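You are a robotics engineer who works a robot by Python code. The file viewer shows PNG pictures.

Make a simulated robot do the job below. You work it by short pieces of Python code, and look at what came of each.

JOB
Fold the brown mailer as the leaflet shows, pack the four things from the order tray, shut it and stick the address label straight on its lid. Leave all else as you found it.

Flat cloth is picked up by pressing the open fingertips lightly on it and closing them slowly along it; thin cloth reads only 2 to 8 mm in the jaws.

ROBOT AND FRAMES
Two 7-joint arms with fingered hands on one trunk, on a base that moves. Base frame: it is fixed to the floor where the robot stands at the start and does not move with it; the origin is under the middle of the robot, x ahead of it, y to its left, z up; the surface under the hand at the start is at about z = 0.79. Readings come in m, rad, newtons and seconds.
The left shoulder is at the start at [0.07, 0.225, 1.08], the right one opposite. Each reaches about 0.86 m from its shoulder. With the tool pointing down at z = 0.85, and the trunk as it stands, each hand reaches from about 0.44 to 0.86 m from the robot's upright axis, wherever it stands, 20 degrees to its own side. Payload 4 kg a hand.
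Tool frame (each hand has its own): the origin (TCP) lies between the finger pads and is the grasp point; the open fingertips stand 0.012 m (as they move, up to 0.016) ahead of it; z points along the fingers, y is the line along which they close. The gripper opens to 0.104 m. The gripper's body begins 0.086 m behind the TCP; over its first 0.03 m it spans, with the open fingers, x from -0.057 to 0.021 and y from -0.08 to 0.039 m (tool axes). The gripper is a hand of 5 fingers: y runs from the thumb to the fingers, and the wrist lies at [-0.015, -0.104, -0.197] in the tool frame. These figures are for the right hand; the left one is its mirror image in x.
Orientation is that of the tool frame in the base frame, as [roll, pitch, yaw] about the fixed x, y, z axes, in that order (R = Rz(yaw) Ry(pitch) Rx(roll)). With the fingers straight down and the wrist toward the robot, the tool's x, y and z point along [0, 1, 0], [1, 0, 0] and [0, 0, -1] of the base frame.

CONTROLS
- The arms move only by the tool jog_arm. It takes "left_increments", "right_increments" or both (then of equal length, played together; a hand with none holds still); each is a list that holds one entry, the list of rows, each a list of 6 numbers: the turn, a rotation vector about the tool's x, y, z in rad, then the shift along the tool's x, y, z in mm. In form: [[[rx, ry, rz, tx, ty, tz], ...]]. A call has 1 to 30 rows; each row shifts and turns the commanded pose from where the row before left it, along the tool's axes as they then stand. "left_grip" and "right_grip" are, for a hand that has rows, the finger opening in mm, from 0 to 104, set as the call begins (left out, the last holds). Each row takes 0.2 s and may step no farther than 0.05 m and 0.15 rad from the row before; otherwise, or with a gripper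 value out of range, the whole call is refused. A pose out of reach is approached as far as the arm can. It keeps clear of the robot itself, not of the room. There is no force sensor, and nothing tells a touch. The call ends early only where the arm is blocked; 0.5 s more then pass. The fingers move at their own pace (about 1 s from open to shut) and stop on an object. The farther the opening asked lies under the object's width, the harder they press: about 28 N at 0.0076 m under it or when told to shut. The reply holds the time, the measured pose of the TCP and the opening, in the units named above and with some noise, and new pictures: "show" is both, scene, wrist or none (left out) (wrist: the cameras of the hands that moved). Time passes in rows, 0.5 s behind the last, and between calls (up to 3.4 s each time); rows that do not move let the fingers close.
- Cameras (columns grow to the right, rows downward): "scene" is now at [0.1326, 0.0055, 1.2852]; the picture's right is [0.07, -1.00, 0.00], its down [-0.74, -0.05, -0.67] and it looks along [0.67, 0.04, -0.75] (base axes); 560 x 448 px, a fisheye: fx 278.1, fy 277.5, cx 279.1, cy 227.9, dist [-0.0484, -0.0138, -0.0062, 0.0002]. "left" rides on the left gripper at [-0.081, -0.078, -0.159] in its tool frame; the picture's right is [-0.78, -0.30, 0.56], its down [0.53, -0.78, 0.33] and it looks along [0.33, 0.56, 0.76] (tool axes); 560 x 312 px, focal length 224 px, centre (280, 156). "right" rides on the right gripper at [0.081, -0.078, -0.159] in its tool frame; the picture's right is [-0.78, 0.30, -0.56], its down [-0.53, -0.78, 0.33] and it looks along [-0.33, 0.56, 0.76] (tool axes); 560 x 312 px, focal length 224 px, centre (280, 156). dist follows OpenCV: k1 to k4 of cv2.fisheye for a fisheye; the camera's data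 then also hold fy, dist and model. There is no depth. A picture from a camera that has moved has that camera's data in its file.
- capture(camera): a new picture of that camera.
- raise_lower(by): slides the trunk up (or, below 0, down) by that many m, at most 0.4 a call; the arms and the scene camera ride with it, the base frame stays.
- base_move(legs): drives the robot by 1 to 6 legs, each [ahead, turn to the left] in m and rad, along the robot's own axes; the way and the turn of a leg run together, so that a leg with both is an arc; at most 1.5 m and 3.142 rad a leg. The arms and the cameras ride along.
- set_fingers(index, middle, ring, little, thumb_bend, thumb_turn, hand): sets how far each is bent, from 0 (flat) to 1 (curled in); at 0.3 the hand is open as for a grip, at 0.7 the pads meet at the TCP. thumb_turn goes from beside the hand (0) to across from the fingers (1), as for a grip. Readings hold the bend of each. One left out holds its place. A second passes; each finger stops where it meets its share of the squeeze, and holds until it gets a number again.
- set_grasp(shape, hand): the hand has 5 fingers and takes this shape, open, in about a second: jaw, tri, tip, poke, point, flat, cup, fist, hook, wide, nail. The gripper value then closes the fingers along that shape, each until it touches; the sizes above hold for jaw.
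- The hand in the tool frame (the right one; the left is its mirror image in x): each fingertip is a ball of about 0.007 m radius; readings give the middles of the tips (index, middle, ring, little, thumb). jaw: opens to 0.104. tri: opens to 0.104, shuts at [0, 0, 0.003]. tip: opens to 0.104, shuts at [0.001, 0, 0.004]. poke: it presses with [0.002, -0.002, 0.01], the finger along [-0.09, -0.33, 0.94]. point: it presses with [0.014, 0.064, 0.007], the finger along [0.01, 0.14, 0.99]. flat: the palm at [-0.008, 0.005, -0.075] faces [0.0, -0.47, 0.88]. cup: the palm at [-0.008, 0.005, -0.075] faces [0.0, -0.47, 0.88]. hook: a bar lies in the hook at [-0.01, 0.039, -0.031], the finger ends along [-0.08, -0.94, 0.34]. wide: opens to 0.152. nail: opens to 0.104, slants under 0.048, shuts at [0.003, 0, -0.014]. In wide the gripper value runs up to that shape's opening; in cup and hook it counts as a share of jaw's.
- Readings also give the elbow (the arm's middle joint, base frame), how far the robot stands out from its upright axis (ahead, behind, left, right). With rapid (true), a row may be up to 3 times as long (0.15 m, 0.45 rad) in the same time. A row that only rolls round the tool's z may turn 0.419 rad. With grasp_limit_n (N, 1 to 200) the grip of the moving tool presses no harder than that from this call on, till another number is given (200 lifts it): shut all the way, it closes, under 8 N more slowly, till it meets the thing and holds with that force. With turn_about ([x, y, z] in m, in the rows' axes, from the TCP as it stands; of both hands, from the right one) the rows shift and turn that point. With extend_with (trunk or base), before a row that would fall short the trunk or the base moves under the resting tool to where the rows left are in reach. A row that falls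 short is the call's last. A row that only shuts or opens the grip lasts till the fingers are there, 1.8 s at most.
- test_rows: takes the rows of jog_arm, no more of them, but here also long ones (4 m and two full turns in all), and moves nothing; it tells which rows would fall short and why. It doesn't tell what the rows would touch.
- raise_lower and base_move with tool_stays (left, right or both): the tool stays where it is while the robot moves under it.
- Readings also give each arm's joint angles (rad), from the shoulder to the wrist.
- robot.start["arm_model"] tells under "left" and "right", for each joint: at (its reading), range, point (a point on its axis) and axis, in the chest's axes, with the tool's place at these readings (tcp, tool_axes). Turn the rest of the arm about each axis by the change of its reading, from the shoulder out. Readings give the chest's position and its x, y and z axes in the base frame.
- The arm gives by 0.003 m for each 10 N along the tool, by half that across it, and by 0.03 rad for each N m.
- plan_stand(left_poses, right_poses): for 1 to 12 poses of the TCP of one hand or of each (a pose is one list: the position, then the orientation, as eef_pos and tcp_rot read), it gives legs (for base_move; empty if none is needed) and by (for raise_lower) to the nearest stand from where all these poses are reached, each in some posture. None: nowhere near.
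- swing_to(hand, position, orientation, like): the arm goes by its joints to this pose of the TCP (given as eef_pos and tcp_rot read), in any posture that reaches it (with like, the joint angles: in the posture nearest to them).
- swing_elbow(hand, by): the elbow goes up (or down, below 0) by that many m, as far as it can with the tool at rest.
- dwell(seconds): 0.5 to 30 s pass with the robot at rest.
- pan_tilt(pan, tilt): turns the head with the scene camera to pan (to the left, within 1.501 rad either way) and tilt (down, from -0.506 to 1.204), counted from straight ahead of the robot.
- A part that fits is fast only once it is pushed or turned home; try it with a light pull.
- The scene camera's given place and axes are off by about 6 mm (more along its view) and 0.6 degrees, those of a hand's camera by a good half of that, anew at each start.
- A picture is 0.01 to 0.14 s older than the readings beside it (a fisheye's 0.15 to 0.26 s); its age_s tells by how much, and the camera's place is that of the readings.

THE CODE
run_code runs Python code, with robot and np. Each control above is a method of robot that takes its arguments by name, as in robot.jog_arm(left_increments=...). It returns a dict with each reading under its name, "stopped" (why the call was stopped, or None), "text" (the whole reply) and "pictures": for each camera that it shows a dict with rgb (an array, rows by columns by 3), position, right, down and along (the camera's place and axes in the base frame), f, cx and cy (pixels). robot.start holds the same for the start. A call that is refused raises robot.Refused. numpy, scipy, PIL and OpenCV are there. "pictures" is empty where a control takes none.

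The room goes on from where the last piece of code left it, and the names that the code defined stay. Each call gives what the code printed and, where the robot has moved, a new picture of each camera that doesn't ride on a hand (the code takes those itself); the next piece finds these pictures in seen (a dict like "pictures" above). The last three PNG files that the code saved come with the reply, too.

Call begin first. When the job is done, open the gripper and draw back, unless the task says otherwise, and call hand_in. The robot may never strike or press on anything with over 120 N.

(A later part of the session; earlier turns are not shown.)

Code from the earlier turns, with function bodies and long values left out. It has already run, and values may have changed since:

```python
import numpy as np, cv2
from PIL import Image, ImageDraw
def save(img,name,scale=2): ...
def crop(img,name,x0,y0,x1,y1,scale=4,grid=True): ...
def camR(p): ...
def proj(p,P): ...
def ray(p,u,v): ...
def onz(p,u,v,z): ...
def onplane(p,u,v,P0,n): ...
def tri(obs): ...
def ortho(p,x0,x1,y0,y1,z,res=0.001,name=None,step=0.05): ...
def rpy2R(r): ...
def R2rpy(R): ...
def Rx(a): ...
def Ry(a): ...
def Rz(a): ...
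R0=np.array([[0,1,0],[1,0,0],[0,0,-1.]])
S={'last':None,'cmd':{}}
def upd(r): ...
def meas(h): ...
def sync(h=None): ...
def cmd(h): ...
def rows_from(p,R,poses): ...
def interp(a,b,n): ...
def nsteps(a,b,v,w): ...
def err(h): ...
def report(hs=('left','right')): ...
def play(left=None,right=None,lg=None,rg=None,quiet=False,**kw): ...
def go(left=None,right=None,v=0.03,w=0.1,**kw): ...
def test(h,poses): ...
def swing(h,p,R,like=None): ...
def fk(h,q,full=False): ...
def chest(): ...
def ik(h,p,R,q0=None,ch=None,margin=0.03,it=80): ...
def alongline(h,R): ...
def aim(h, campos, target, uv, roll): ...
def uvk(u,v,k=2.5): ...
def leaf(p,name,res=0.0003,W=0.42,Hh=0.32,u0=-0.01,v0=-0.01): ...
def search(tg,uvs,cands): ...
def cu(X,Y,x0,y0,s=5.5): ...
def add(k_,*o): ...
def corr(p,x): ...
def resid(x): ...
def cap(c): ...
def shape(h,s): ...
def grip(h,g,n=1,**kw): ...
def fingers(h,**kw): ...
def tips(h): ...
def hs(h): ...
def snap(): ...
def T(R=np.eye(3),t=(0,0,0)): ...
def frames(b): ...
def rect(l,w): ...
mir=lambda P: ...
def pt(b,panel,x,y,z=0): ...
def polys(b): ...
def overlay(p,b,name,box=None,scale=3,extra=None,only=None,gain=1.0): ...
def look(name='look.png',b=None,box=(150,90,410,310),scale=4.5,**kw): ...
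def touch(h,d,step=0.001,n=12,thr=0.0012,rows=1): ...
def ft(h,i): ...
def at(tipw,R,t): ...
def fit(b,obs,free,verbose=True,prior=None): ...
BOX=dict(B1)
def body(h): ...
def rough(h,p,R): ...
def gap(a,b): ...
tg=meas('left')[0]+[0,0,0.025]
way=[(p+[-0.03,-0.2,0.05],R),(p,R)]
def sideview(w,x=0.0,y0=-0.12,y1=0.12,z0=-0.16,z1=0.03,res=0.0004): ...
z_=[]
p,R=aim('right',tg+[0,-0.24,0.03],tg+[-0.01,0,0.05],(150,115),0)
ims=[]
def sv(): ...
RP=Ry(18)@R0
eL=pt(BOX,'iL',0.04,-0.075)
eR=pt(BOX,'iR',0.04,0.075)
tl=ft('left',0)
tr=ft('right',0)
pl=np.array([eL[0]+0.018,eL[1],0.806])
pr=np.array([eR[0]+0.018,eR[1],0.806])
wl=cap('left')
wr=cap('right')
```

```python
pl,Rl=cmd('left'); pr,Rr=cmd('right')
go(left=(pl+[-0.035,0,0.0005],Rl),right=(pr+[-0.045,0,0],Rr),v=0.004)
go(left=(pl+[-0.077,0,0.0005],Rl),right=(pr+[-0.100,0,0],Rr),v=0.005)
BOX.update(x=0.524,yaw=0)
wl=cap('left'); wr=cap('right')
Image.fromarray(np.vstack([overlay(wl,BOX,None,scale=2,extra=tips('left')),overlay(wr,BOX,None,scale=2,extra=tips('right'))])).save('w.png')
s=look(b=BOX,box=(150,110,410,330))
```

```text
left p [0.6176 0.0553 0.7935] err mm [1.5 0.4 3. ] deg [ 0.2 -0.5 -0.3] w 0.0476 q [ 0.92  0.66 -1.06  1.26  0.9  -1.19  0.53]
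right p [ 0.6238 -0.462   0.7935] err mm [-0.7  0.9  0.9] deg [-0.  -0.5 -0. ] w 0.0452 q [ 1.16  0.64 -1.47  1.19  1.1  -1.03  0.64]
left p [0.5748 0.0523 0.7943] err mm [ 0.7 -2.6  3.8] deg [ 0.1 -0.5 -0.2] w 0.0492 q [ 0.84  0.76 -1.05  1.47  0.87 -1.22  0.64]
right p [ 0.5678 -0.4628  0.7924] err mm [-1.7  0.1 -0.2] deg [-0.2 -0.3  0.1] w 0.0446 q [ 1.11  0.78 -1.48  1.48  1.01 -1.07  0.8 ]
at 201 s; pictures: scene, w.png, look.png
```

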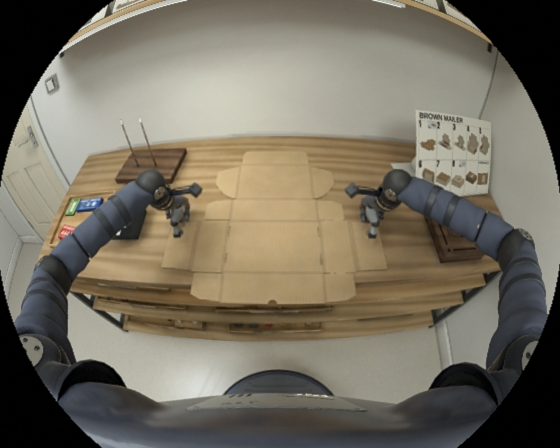

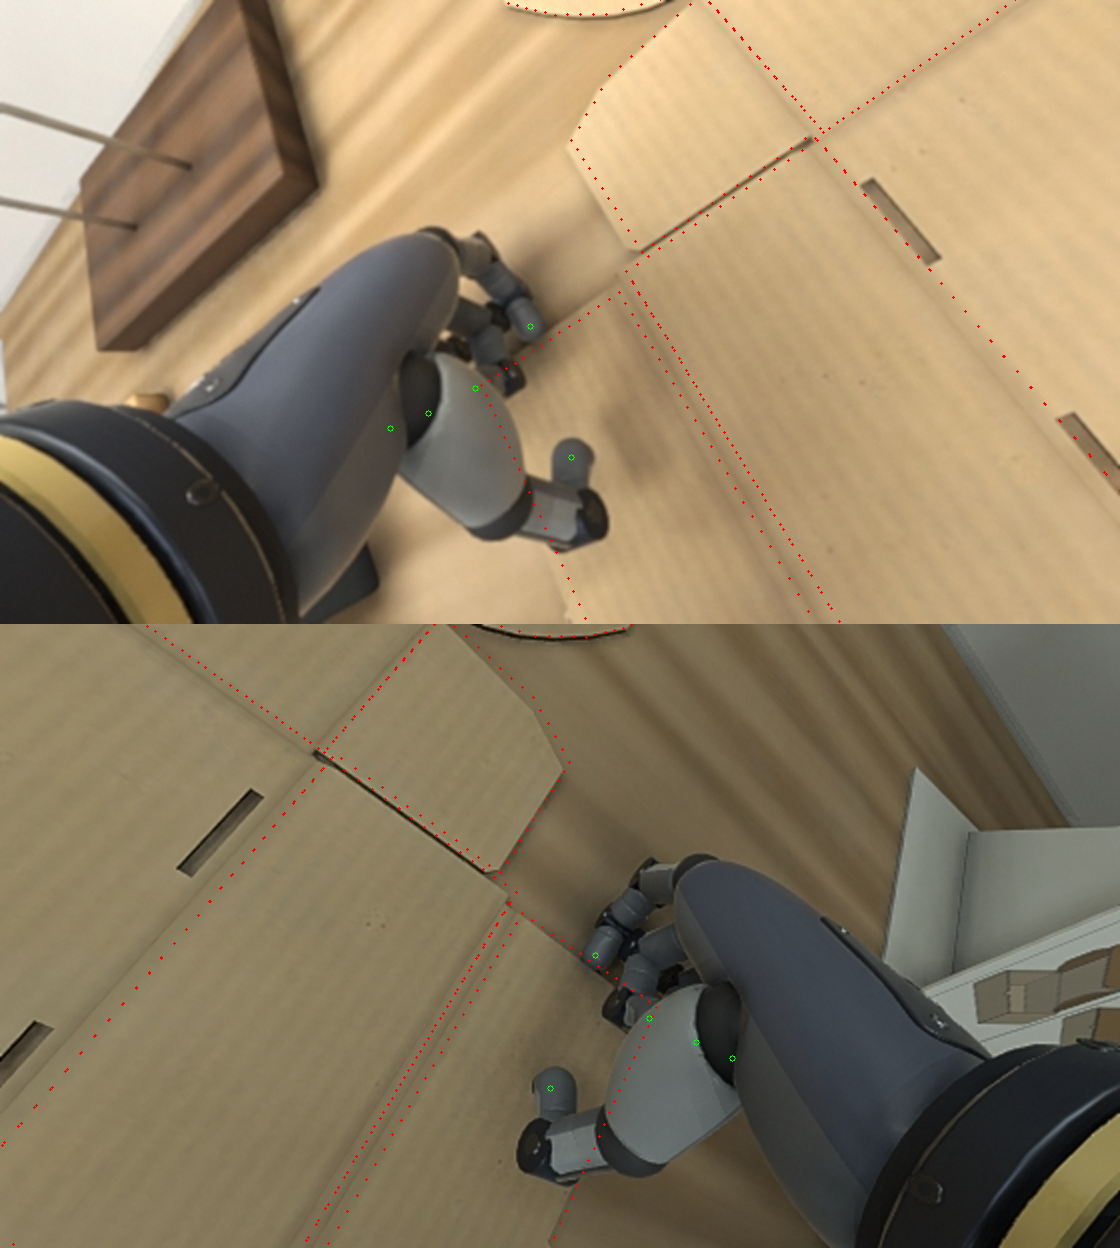

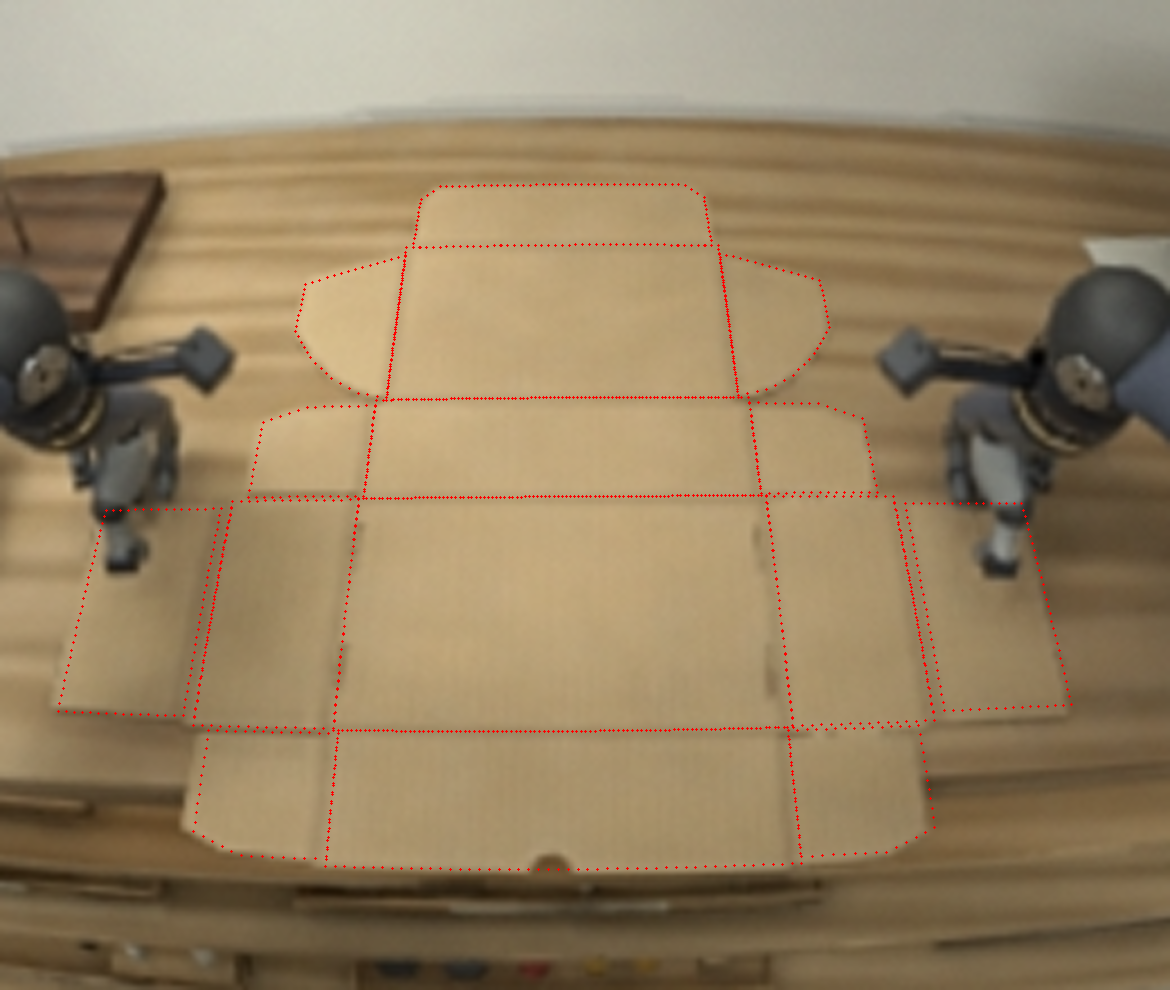

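```python
BOX.update(x=0.523,y=-0.205,yaw=-0.3)
pl,Rl=cmd('left'); pr,Rr=cmd('right')
go(left=(pl+[-0.003,0,0.018],Rl),right=(pr+[-0.003,0,0.017],Rr),v=0.002)
BOX.update(x=0.521)
wl=cap('left'); wr=cap('right')
Image.fromarray(np.vstack([overlay(wl,BOX,None,scale=2,extra=tips('left')),overlay(wr,BOX,None,scale=2,extra=tips('right'))])).save('w.png')
s=look(b=BOX,box=(150,110,410,330))
```

```text
left p [0.572  0.0542 0.8092] err mm [ 0.9 -0.7  0.7] deg [ 0.2 -0.1 -0.3] w 0.0482 q [ 0.86  0.78 -1.04  1.5   0.89 -1.26  0.64]
right p [ 0.5653 -0.4634  0.8084] err mm [-1.2 -0.5 -1.2] deg [-0.2 -0.1  0. ] w 0.0457 q [ 1.15  0.8  -1.49  1.51  1.04 -1.09  0.81]
at 204 s; pictures: scene, w.png, look.png
```

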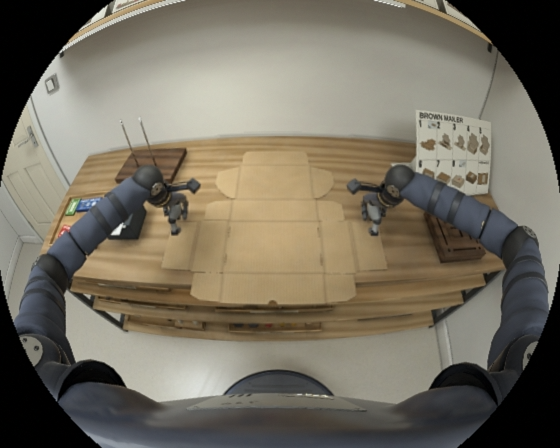

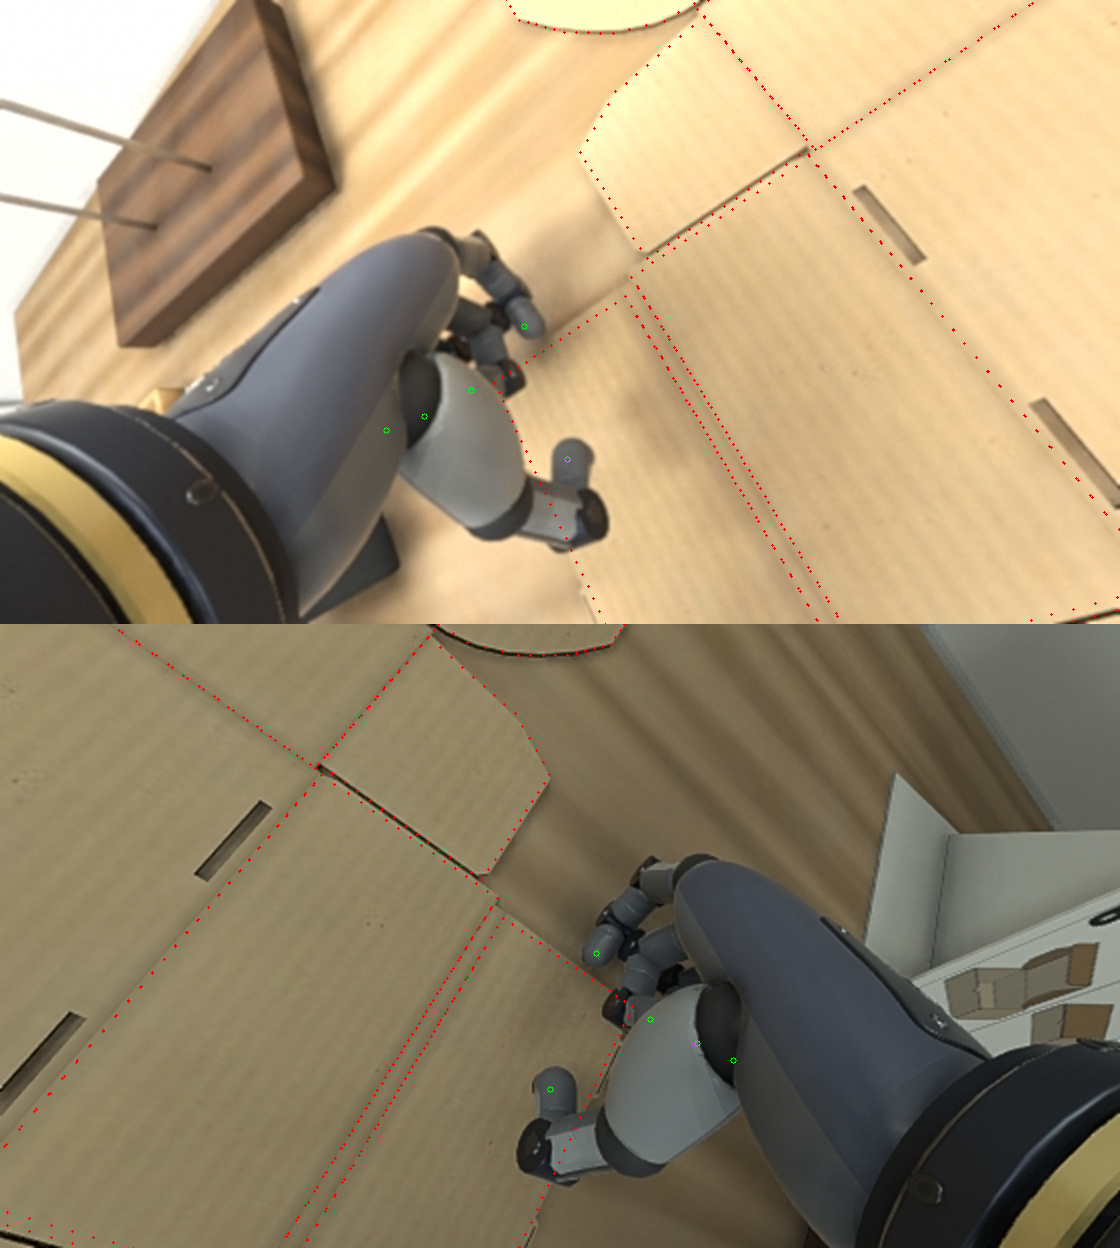

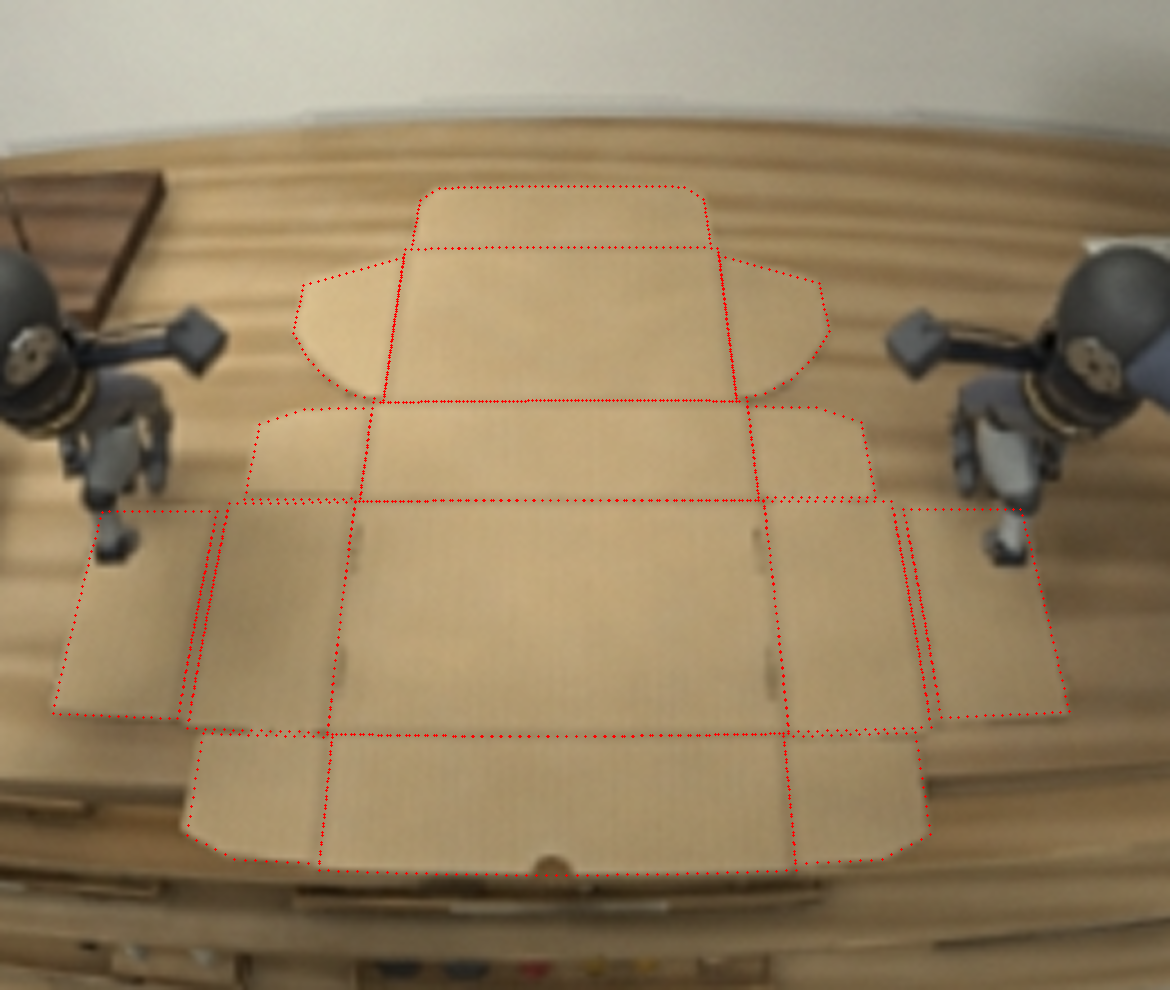

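```python
BOX.update(x=0.522,F=0)
go(left=(cmd('left')[0]+[0,0,0.08],None),right=(cmd('right')[0]+[0,0,0.08],None),v=0.03)
shape('left','jaw'); grip('left',80)
grip('right',36); fingers('right',index=0.0,middle=0.0,ring=0.0,little=0.0); upd(robot.dwell(seconds=1.0)); hs('right')
RL=Rz(-80)@R0
RR=Ry(-15)@R0; th=ft('right',4)
def wallpt(b,panel,ang,rho,y,off=0.009):
    c=dict(b); c[panel]=ang; return pt(c,panel,rho,y,-off)
st=wallpt(BOX,'F',0,0.10,0.07,0.013)
print(st,test('right',[at(st+[0,0,0.1],RR,th),at(st,RR,th)]+[at(wallpt(BOX,'F',a_,0.07,0.07),RR,th) for a_ in (0,45,90,130)]))
go(left=([0.54,-0.15,0.88],RL),right=at(st+[0.02,-0.05,0.11],RR,th),v=0.03)
go(left=([0.54,-0.15,0.81],RL),v=0.02)
go(left=([0.54,-0.15,0.800],RL),v=0.003); print(tips('left'))
go(right=at(st+[0,0,0.04],RR,th),v=0.02)
go(right=at(st,RR,th),v=0.01); print(tips('right'))
wr=cap('right'); overlay(wr,BOX,'w.png',scale=2.5,extra=tips('right'));
```

```text
left p [0.5698 0.0542 0.8874] err mm [-1.3 -0.7 -1.1] deg [ 0.3 -0.1 -0.3] w 0.0482 q [ 0.97  0.83 -1.01  1.62  0.98 -1.42  0.66]
right p [ 0.5668 -0.4621  0.8897] err mm [0.3 0.8 0.1] deg [-0.2 -0.1  0. ] w 0.0457 q [ 1.26  0.85 -1.42  1.62  1.12 -1.26  0.8 ]
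fingers 0.0979 [0.1, 0.35, 0.44, 0.55, 0.46, 1.0] 
   [[0.0103, 0.0863, -0.0175], [-0.0101, 0.0554, -0.0057], [-0.0285, 0.0444, -0.0117], [-0.0433, 0.0331, -0.0252], [0.0022, -0.026, -0.0152]]
[ 0.3396 -0.274   0.7785] every row is in reach
right fingertips at the last pose, as now bent (base frame): [[0.585, -0.266, 0.881], [0.558, -0.287, 0.863], [0.546, -0.306, 0.865], [0.531, -0.32, 0.875], [0.476, -0.275, 0.85]]
left p [ 0.54   -0.1513  0.8792] err mm [ 0.  -1.3 -0.8] deg [-0.1  0.2 -0. ] w 0.0778 q [ 0.97  0.56 -1.07  1.56  1.42 -1.15 -0.61]
right p [ 0.3873 -0.3267  0.8818] err mm [-1.4 -0.5  1.3] deg [-0.  -0.2 -0.1] w 0.1104 q [ 0.93  0.75 -1.7   2.46 -0.07 -1.71  1.65]
left p [ 0.539  -0.1502  0.8106] err mm [-1.  -0.2  0.6] deg [-0.1  0.2 -0. ] w 0.0778 q [ 0.87  0.53 -1.09  1.45  1.39 -1.05 -0.72]
left p [ 0.5396 -0.1531  0.8036] err mm [-0.4 -3.1  3.6] deg [-0.7 -0.1  0. ] w 0.0775 q [ 0.85  0.52 -1.09  1.43  1.39 -1.03 -0.74]
[[ 0.5417 -0.2     0.8003]
 [ 0.5583 -0.1978  0.8004]
 [ 0.5743 -0.1956  0.8043]
 [ 0.5903 -0.1935  0.8203]
 [ 0.5306 -0.1058  0.8011]]
right p [ 0.3681 -0.2755  0.8085] err mm [-0.6  0.7 -2. ] deg [-0.  -0.2 -0.1] w 0.1103 q [ 0.78  0.55 -1.8   2.25 -0.25 -1.73  1.72]
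right p [ 0.3671 -0.2764  0.7708] err mm [-1.6 -0.2  0.3] deg [-0.  -0.1 -0.1] w 0.1104 q [ 0.74  0.55 -1.84  2.14 -0.3  -1.64  1.78]
[[ 0.455  -0.2648  0.8223]
 [ 0.4637 -0.288   0.818 ]
 [ 0.4553 -0.309   0.8187]
 [ 0.431  -0.3281  0.8266]
 [ 0.338  -0.2741  0.7787]]
at 219 s; pictures: scene, w.png
```

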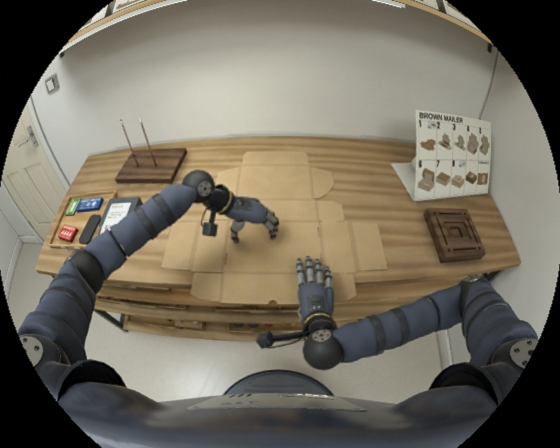

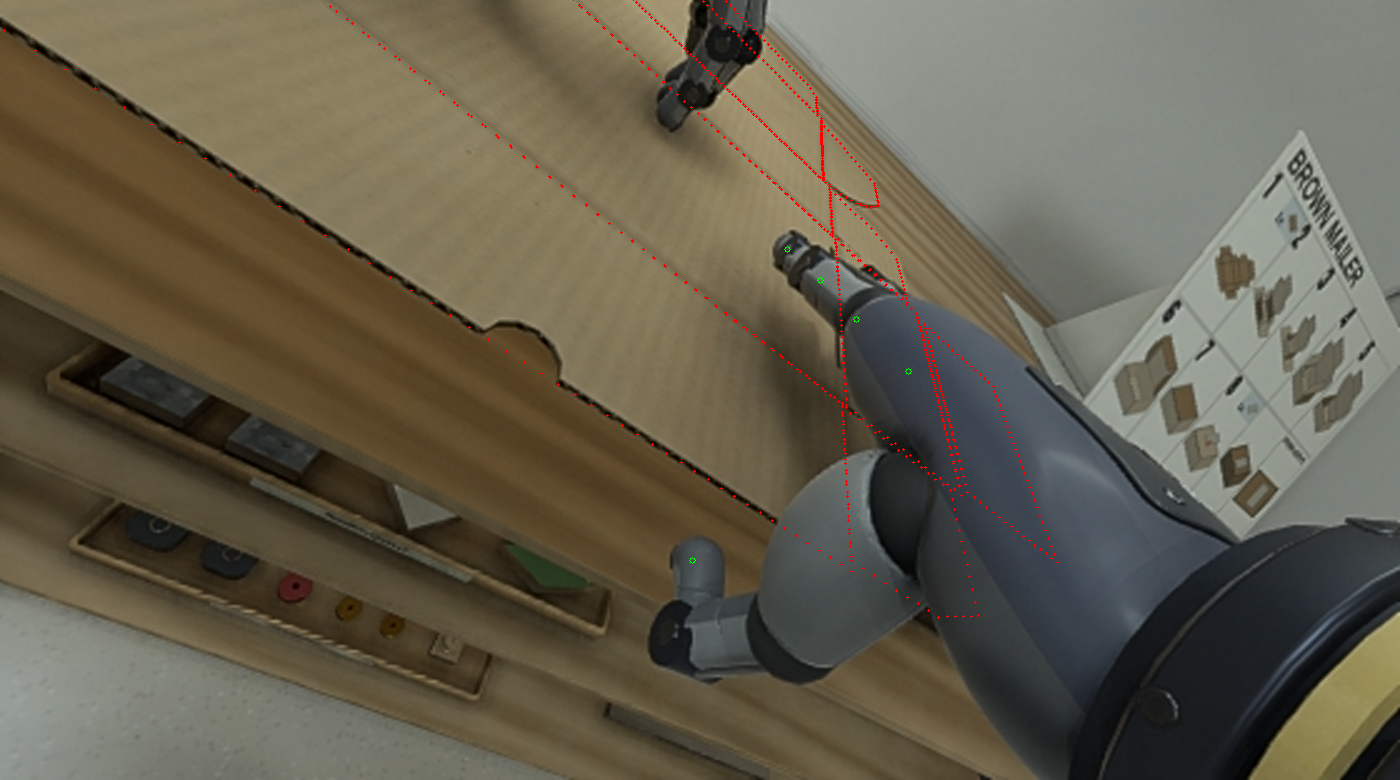

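```python
th=ft('right',4)
go(right=at(wallpt(BOX,'F',0,0.073,0.07,0.013),RR,th),v=0.007)
path=[at(wallpt(BOX,'F',a_,0.073-0.006*a_/45,0.07),RR,th) for a_ in np.arange(3,46,3)]
play(right=path)
B1=dict(BOX,F=45)
wr=cap('right'); overlay(wr,B1,'w.png',scale=2.5,extra=tips('right'));
s=look(b=B1,box=(150,110,410,330))
```

```text
right p [ 0.3951 -0.2755  0.7689] err mm [-0.6  0.9 -1.6] deg [-0.  -0.2 -0.1] w 0.1103 q [ 0.77  0.55 -1.79  2.09 -0.25 -1.58  1.76]
right p [ 0.4114 -0.2761  0.8223] err mm [-3.5  0.4 -2.3] deg [-0.  -0.4 -0. ] w 0.115 q [ 0.86  0.56 -1.73  2.2  -0.13 -1.64  1.69]
at 223 s; pictures: scene, w.png, look.png
```

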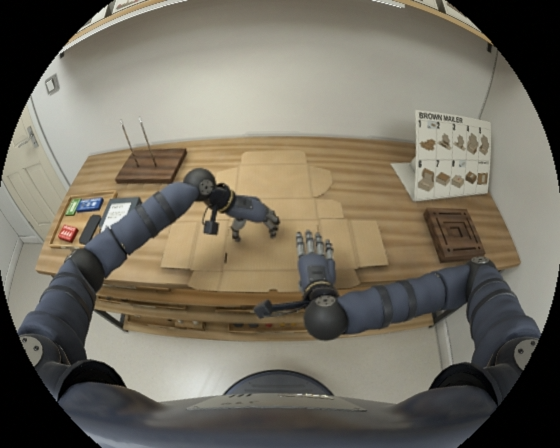

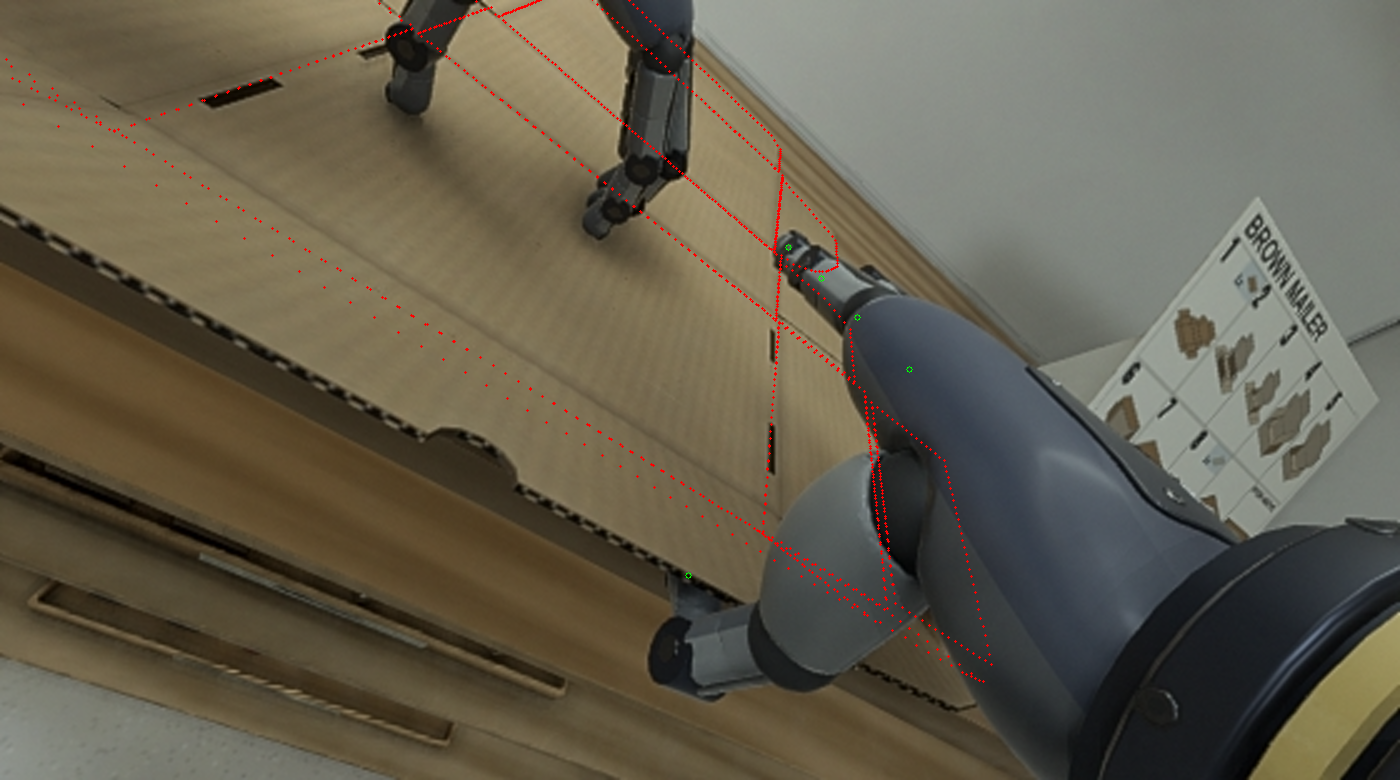

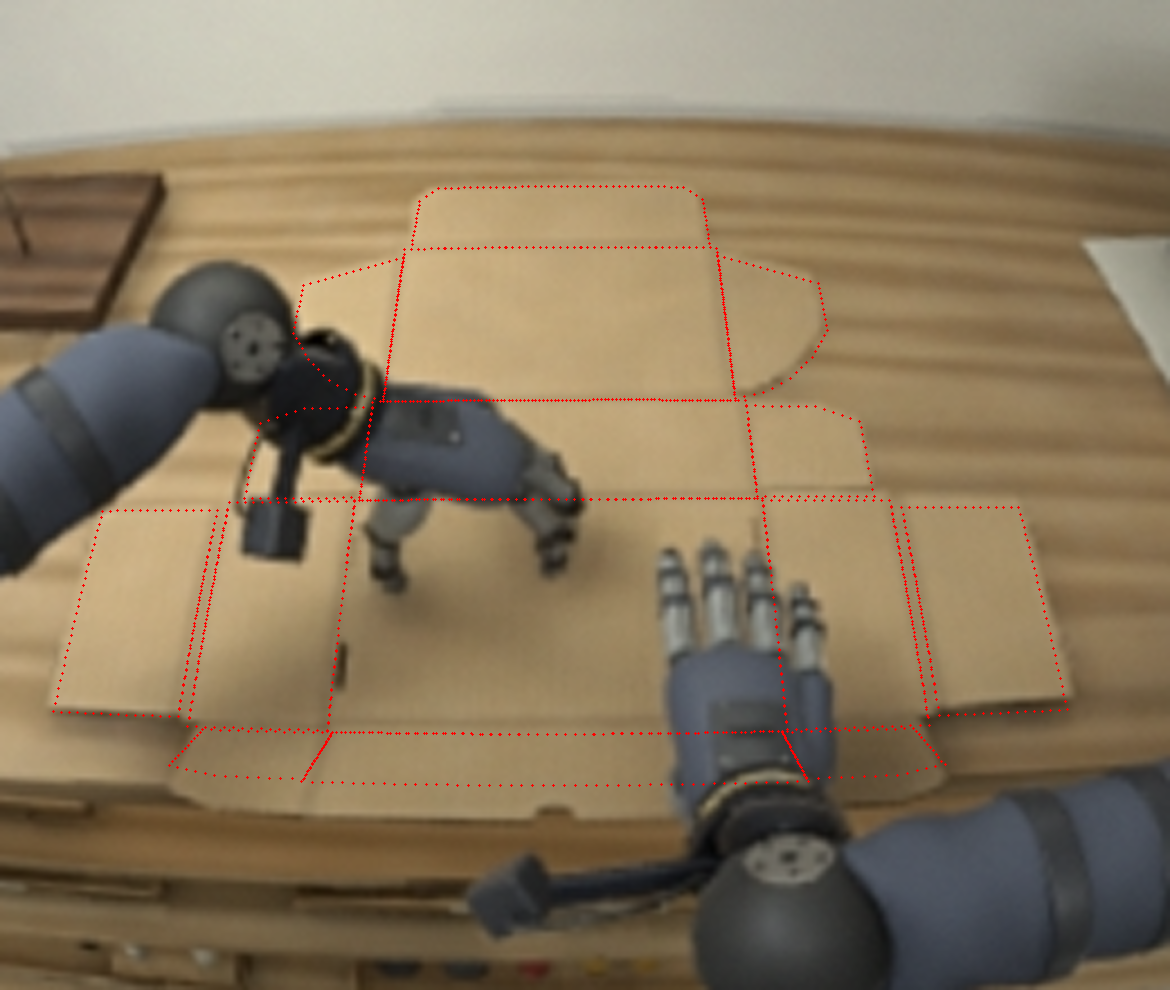

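```python
report(); print(tips('left')); print(tips('right'))
go(left=([0.54,-0.15,0.795],RL),v=0.0015); print(tips('left')); report(['right']); print(tips('right')[4])
wr=cap('right'); overlay(wr,B1,'w.png',scale=2.5,extra=tips('right'));
wl=cap('left'); overlay(wl,B1,'wl.png',scale=2.5,extra=tips('right'));
```

```text
left p [ 0.5417 -0.1529  0.8075] err mm [ 1.7 -2.9  7.5] deg [ 0.  -0.4  0. ] w 0.0755 q [ 0.86  0.52 -1.09  1.43  1.38 -1.04 -0.73]
right p [ 0.4114 -0.2761  0.8223] err mm [-3.5  0.4 -2.3] deg [-0.  -0.4 -0. ] w 0.115 q [ 0.86  0.56 -1.73  2.2  -0.13 -1.64  1.69]
[[ 0.5452 -0.2001  0.804 ]
 [ 0.5605 -0.197   0.8037]
 [ 0.5764 -0.1954  0.8078]
 [ 0.5923 -0.1935  0.8239]
 [ 0.5356 -0.1091  0.8042]]
[[ 0.4991 -0.2644  0.8742]
 [ 0.5078 -0.2876  0.87  ]
 [ 0.4994 -0.3086  0.8706]
 [ 0.4751 -0.3278  0.8784]
 [ 0.3781 -0.2749  0.828 ]]
left p [ 0.5415 -0.1539  0.8047] err mm [ 1.5 -3.9  9.7] deg [-0.  -0.5  0. ] w 0.075 q [ 0.86  0.52 -1.09  1.43  1.38 -1.03 -0.74]
[[ 0.5433 -0.2005  0.8007]
 [ 0.5603 -0.198   0.801 ]
 [ 0.5762 -0.1964  0.8051]
 [ 0.5921 -0.1945  0.8213]
 [ 0.5354 -0.1101  0.8013]]
right p [ 0.4124 -0.2756  0.8214] err mm [-2.5  0.9 -3.2] deg [-0.  -0.5 -0.1] w 0.114 q [ 0.86  0.56 -1.73  2.2  -0.13 -1.64  1.69]
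[ 0.3794 -0.2745  0.8267]
at 225 s; pictures: scene, w.png, wl.png
```

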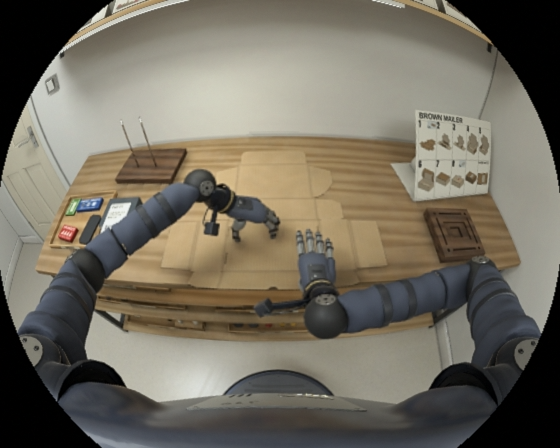

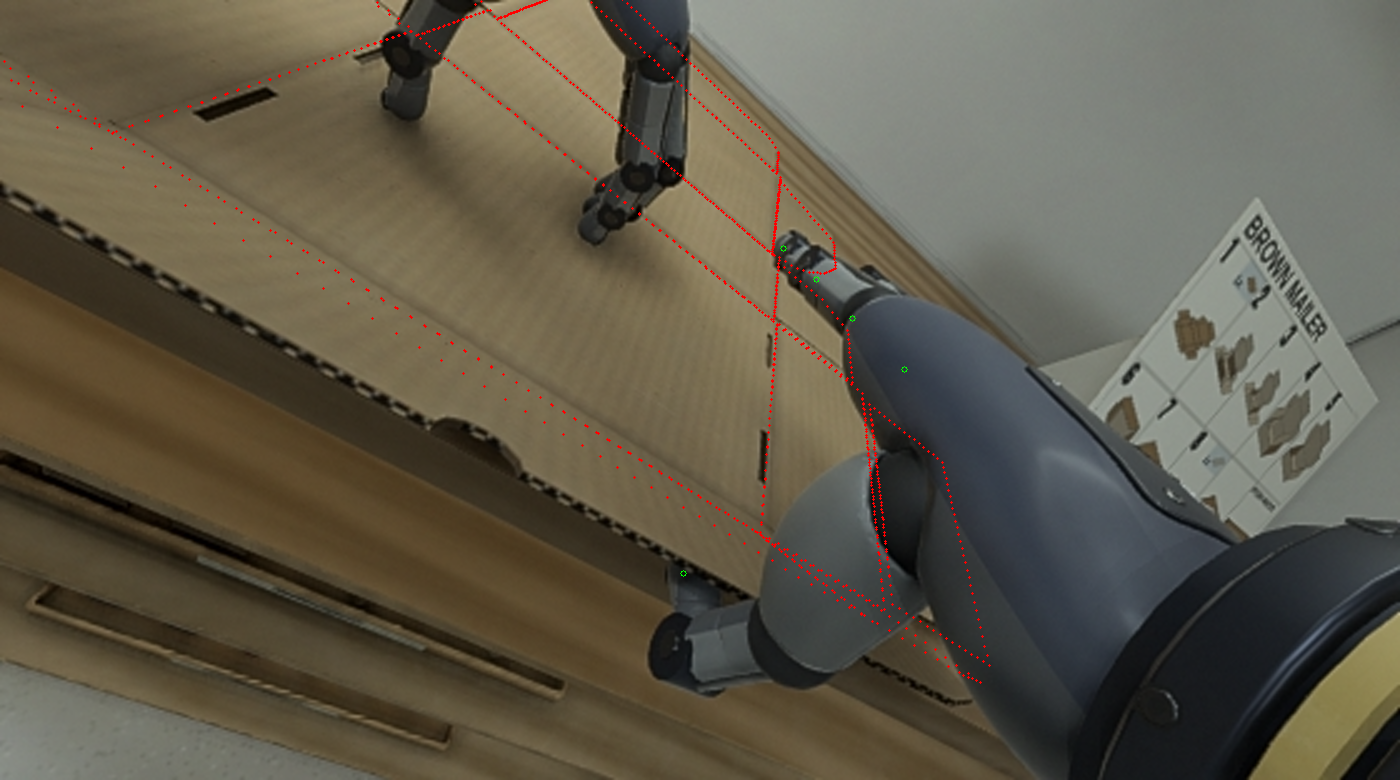

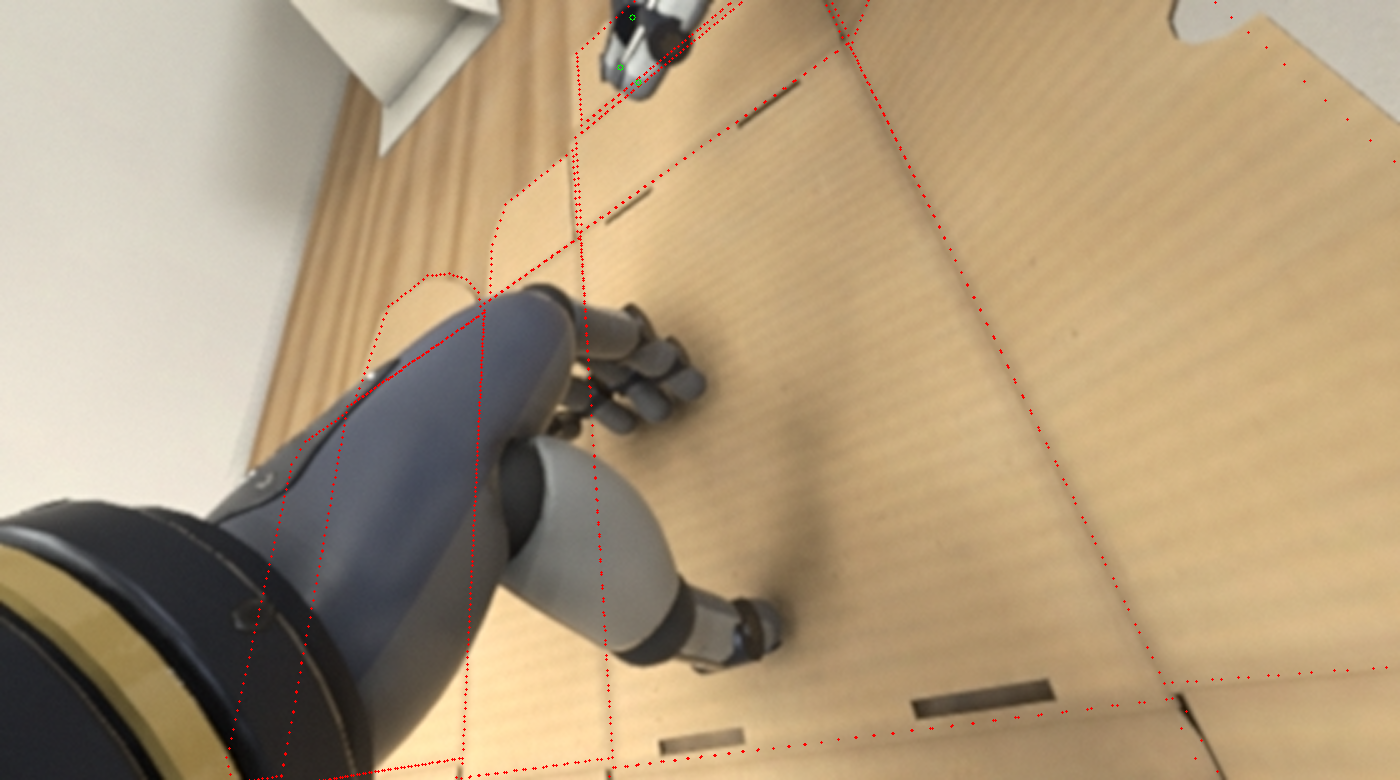

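```python
go(left=([0.54,-0.15,0.793],RL),v=0.0015)
path=[at(wallpt(BOX,'F',a_,0.067,0.07),RR,th) for a_ in np.arange(48,97,3)]
play(right=path); print(tips('right')[4])
wl=cap('left'); i1=overlay(wl,dict(BOX,F=90),None,scale=2,extra=tips('right'))
path=[at(wallpt(BOX,'F',a_,0.067,0.07),RR,th) for a_ in np.arange(92,35,-4)]
play(right=path); print(tips('right')[4])
wl2=cap('left'); i2=overlay(wl2,dict(BOX,F=55),None,scale=2,extra=tips('right'))
Image.fromarray(np.vstack([i1,i2])).save('wl.png')
wr=cap('right'); overlay(wr,dict(BOX,F=55),'w.png',scale=2.5,extra=tips('right'));
```

```text
left p [ 0.5415 -0.1545  0.803 ] err mm [ 1.5 -4.5 10. ] deg [-0.1 -0.6 -0.1] w 0.0749 q [ 0.86  0.51 -1.09  1.42  1.38 -1.03 -0.74]
right p [ 0.4633 -0.2752  0.8523] err mm [-3.4  1.6  1.2] deg [ 0.1 -0.3  0.1] w 0.115 q [ 0.96  0.57 -1.63  2.14  0.02 -1.56  1.62]
[ 0.4307 -0.2742  0.8579]
right p [ 0.4082 -0.2769  0.8155] err mm [-1.  -0.4 -0.1] deg [-0.  -0.2 -0. ] w 0.1105 q [ 0.84  0.56 -1.74  2.19 -0.15 -1.63  1.7 ]
[ 0.3791 -0.2745  0.823 ]
at 233 s; pictures: scene, wl.png, w.png
```

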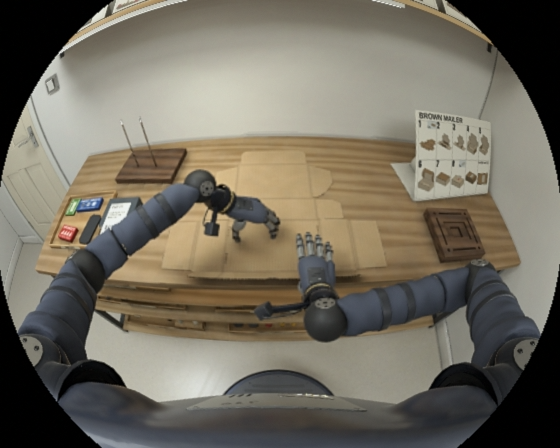

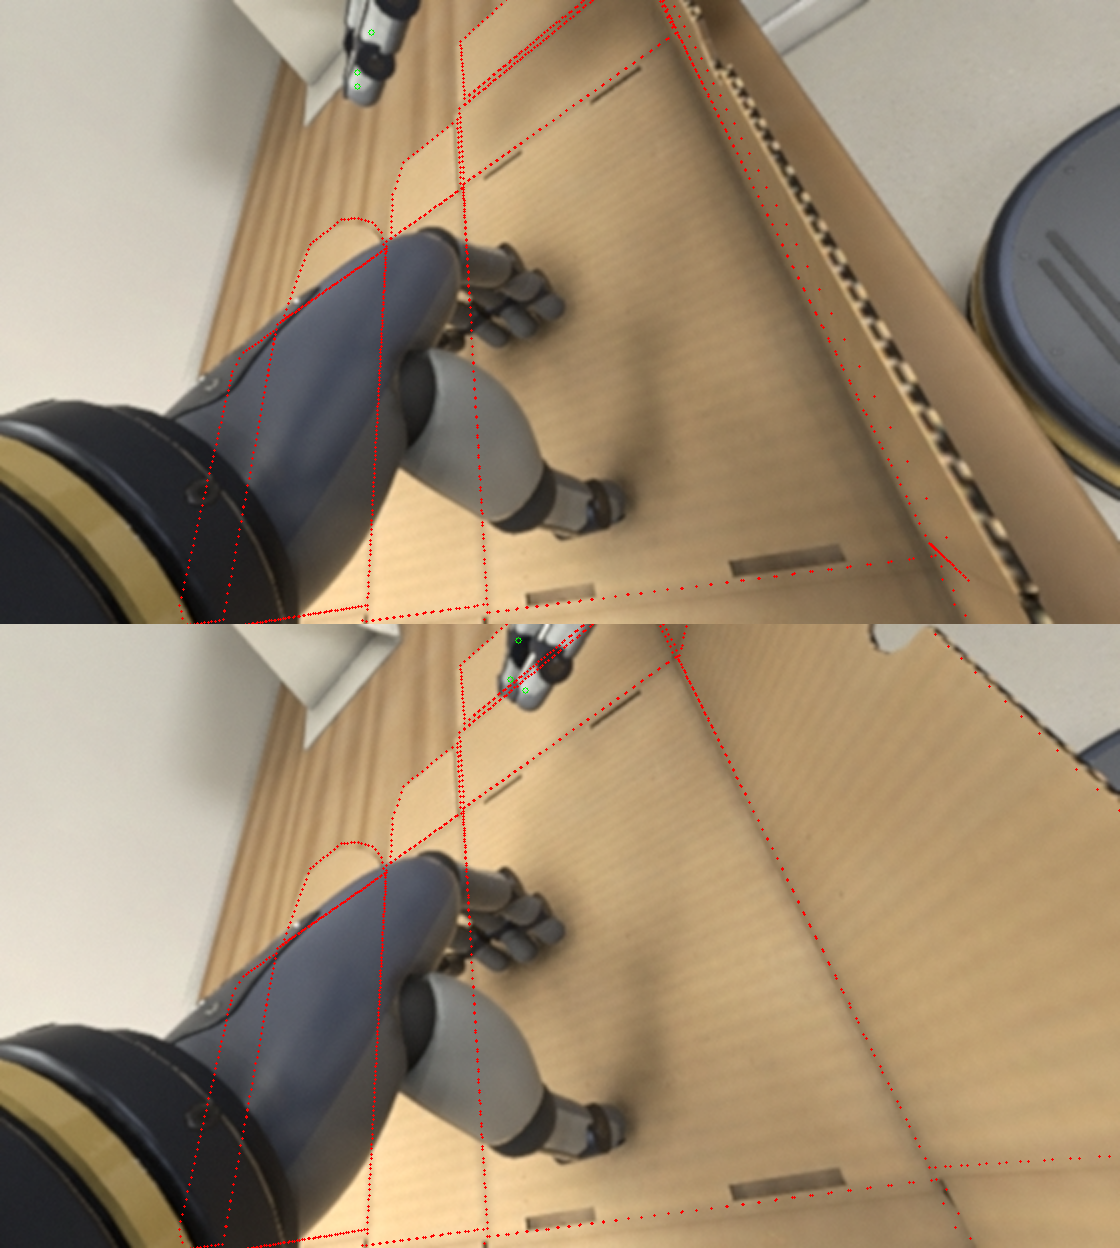

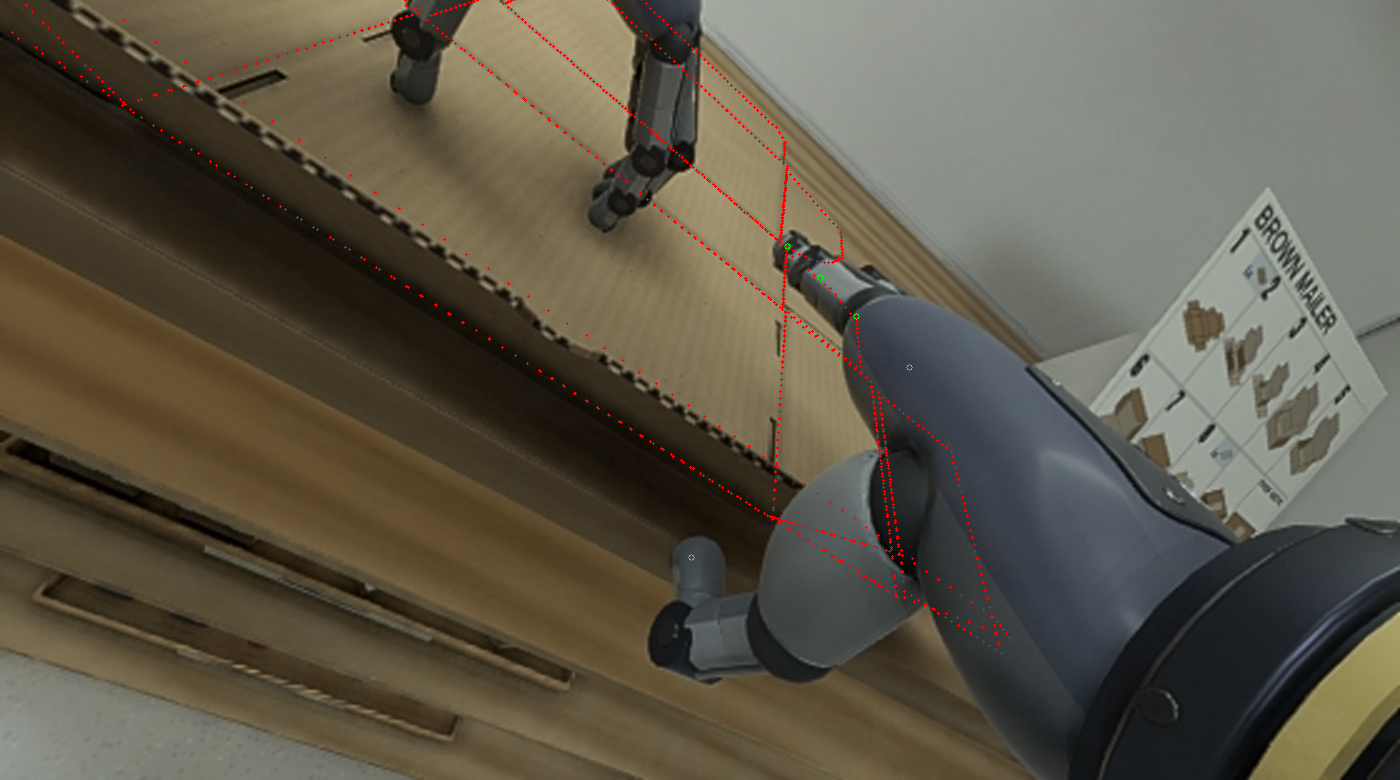

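```python
path=[at(wallpt(BOX,'F',a_,0.067,0.07),RR,th) for a_ in np.arange(44,129,4)]
play(right=path); print(tips('right')[4])
wl=cap('left'); i1=overlay(wl,dict(BOX,F=115),None,scale=2,extra=tips('right'))
path=[at(wallpt(BOX,'F',a_,0.067,0.07),RR,th) for a_ in np.arange(124,55,-4)]
play(right=path); print(tips('right')[4])
wl2=cap('left'); i2=overlay(wl2,dict(BOX,F=80),None,scale=2,extra=tips('right'))
Image.fromarray(np.vstack([i1,i2])).save('wl.png')
wr=cap('right'); overlay(wr,dict(BOX,F=80),'w.png',scale=2.5,extra=tips('right'));
```

```text
right p [ 0.5013 -0.2749  0.8423] err mm [-1.5  2.   0.4] deg [-0.  -0.2 -0. ] w 0.1146 q [ 0.98  0.56 -1.6   2.02  0.05 -1.45  1.59]
[ 0.4684 -0.2732  0.8477]
right p [ 0.4219 -0.2759  0.8326] err mm [-1.9  0.6 -1.5] deg [-0.  -0.2 -0. ] w 0.1102 q [ 0.9   0.57 -1.7   2.2  -0.09 -1.64  1.67]
[ 0.3932 -0.2735  0.8399]
at 242 s; pictures: scene, wl.png, w.png
```

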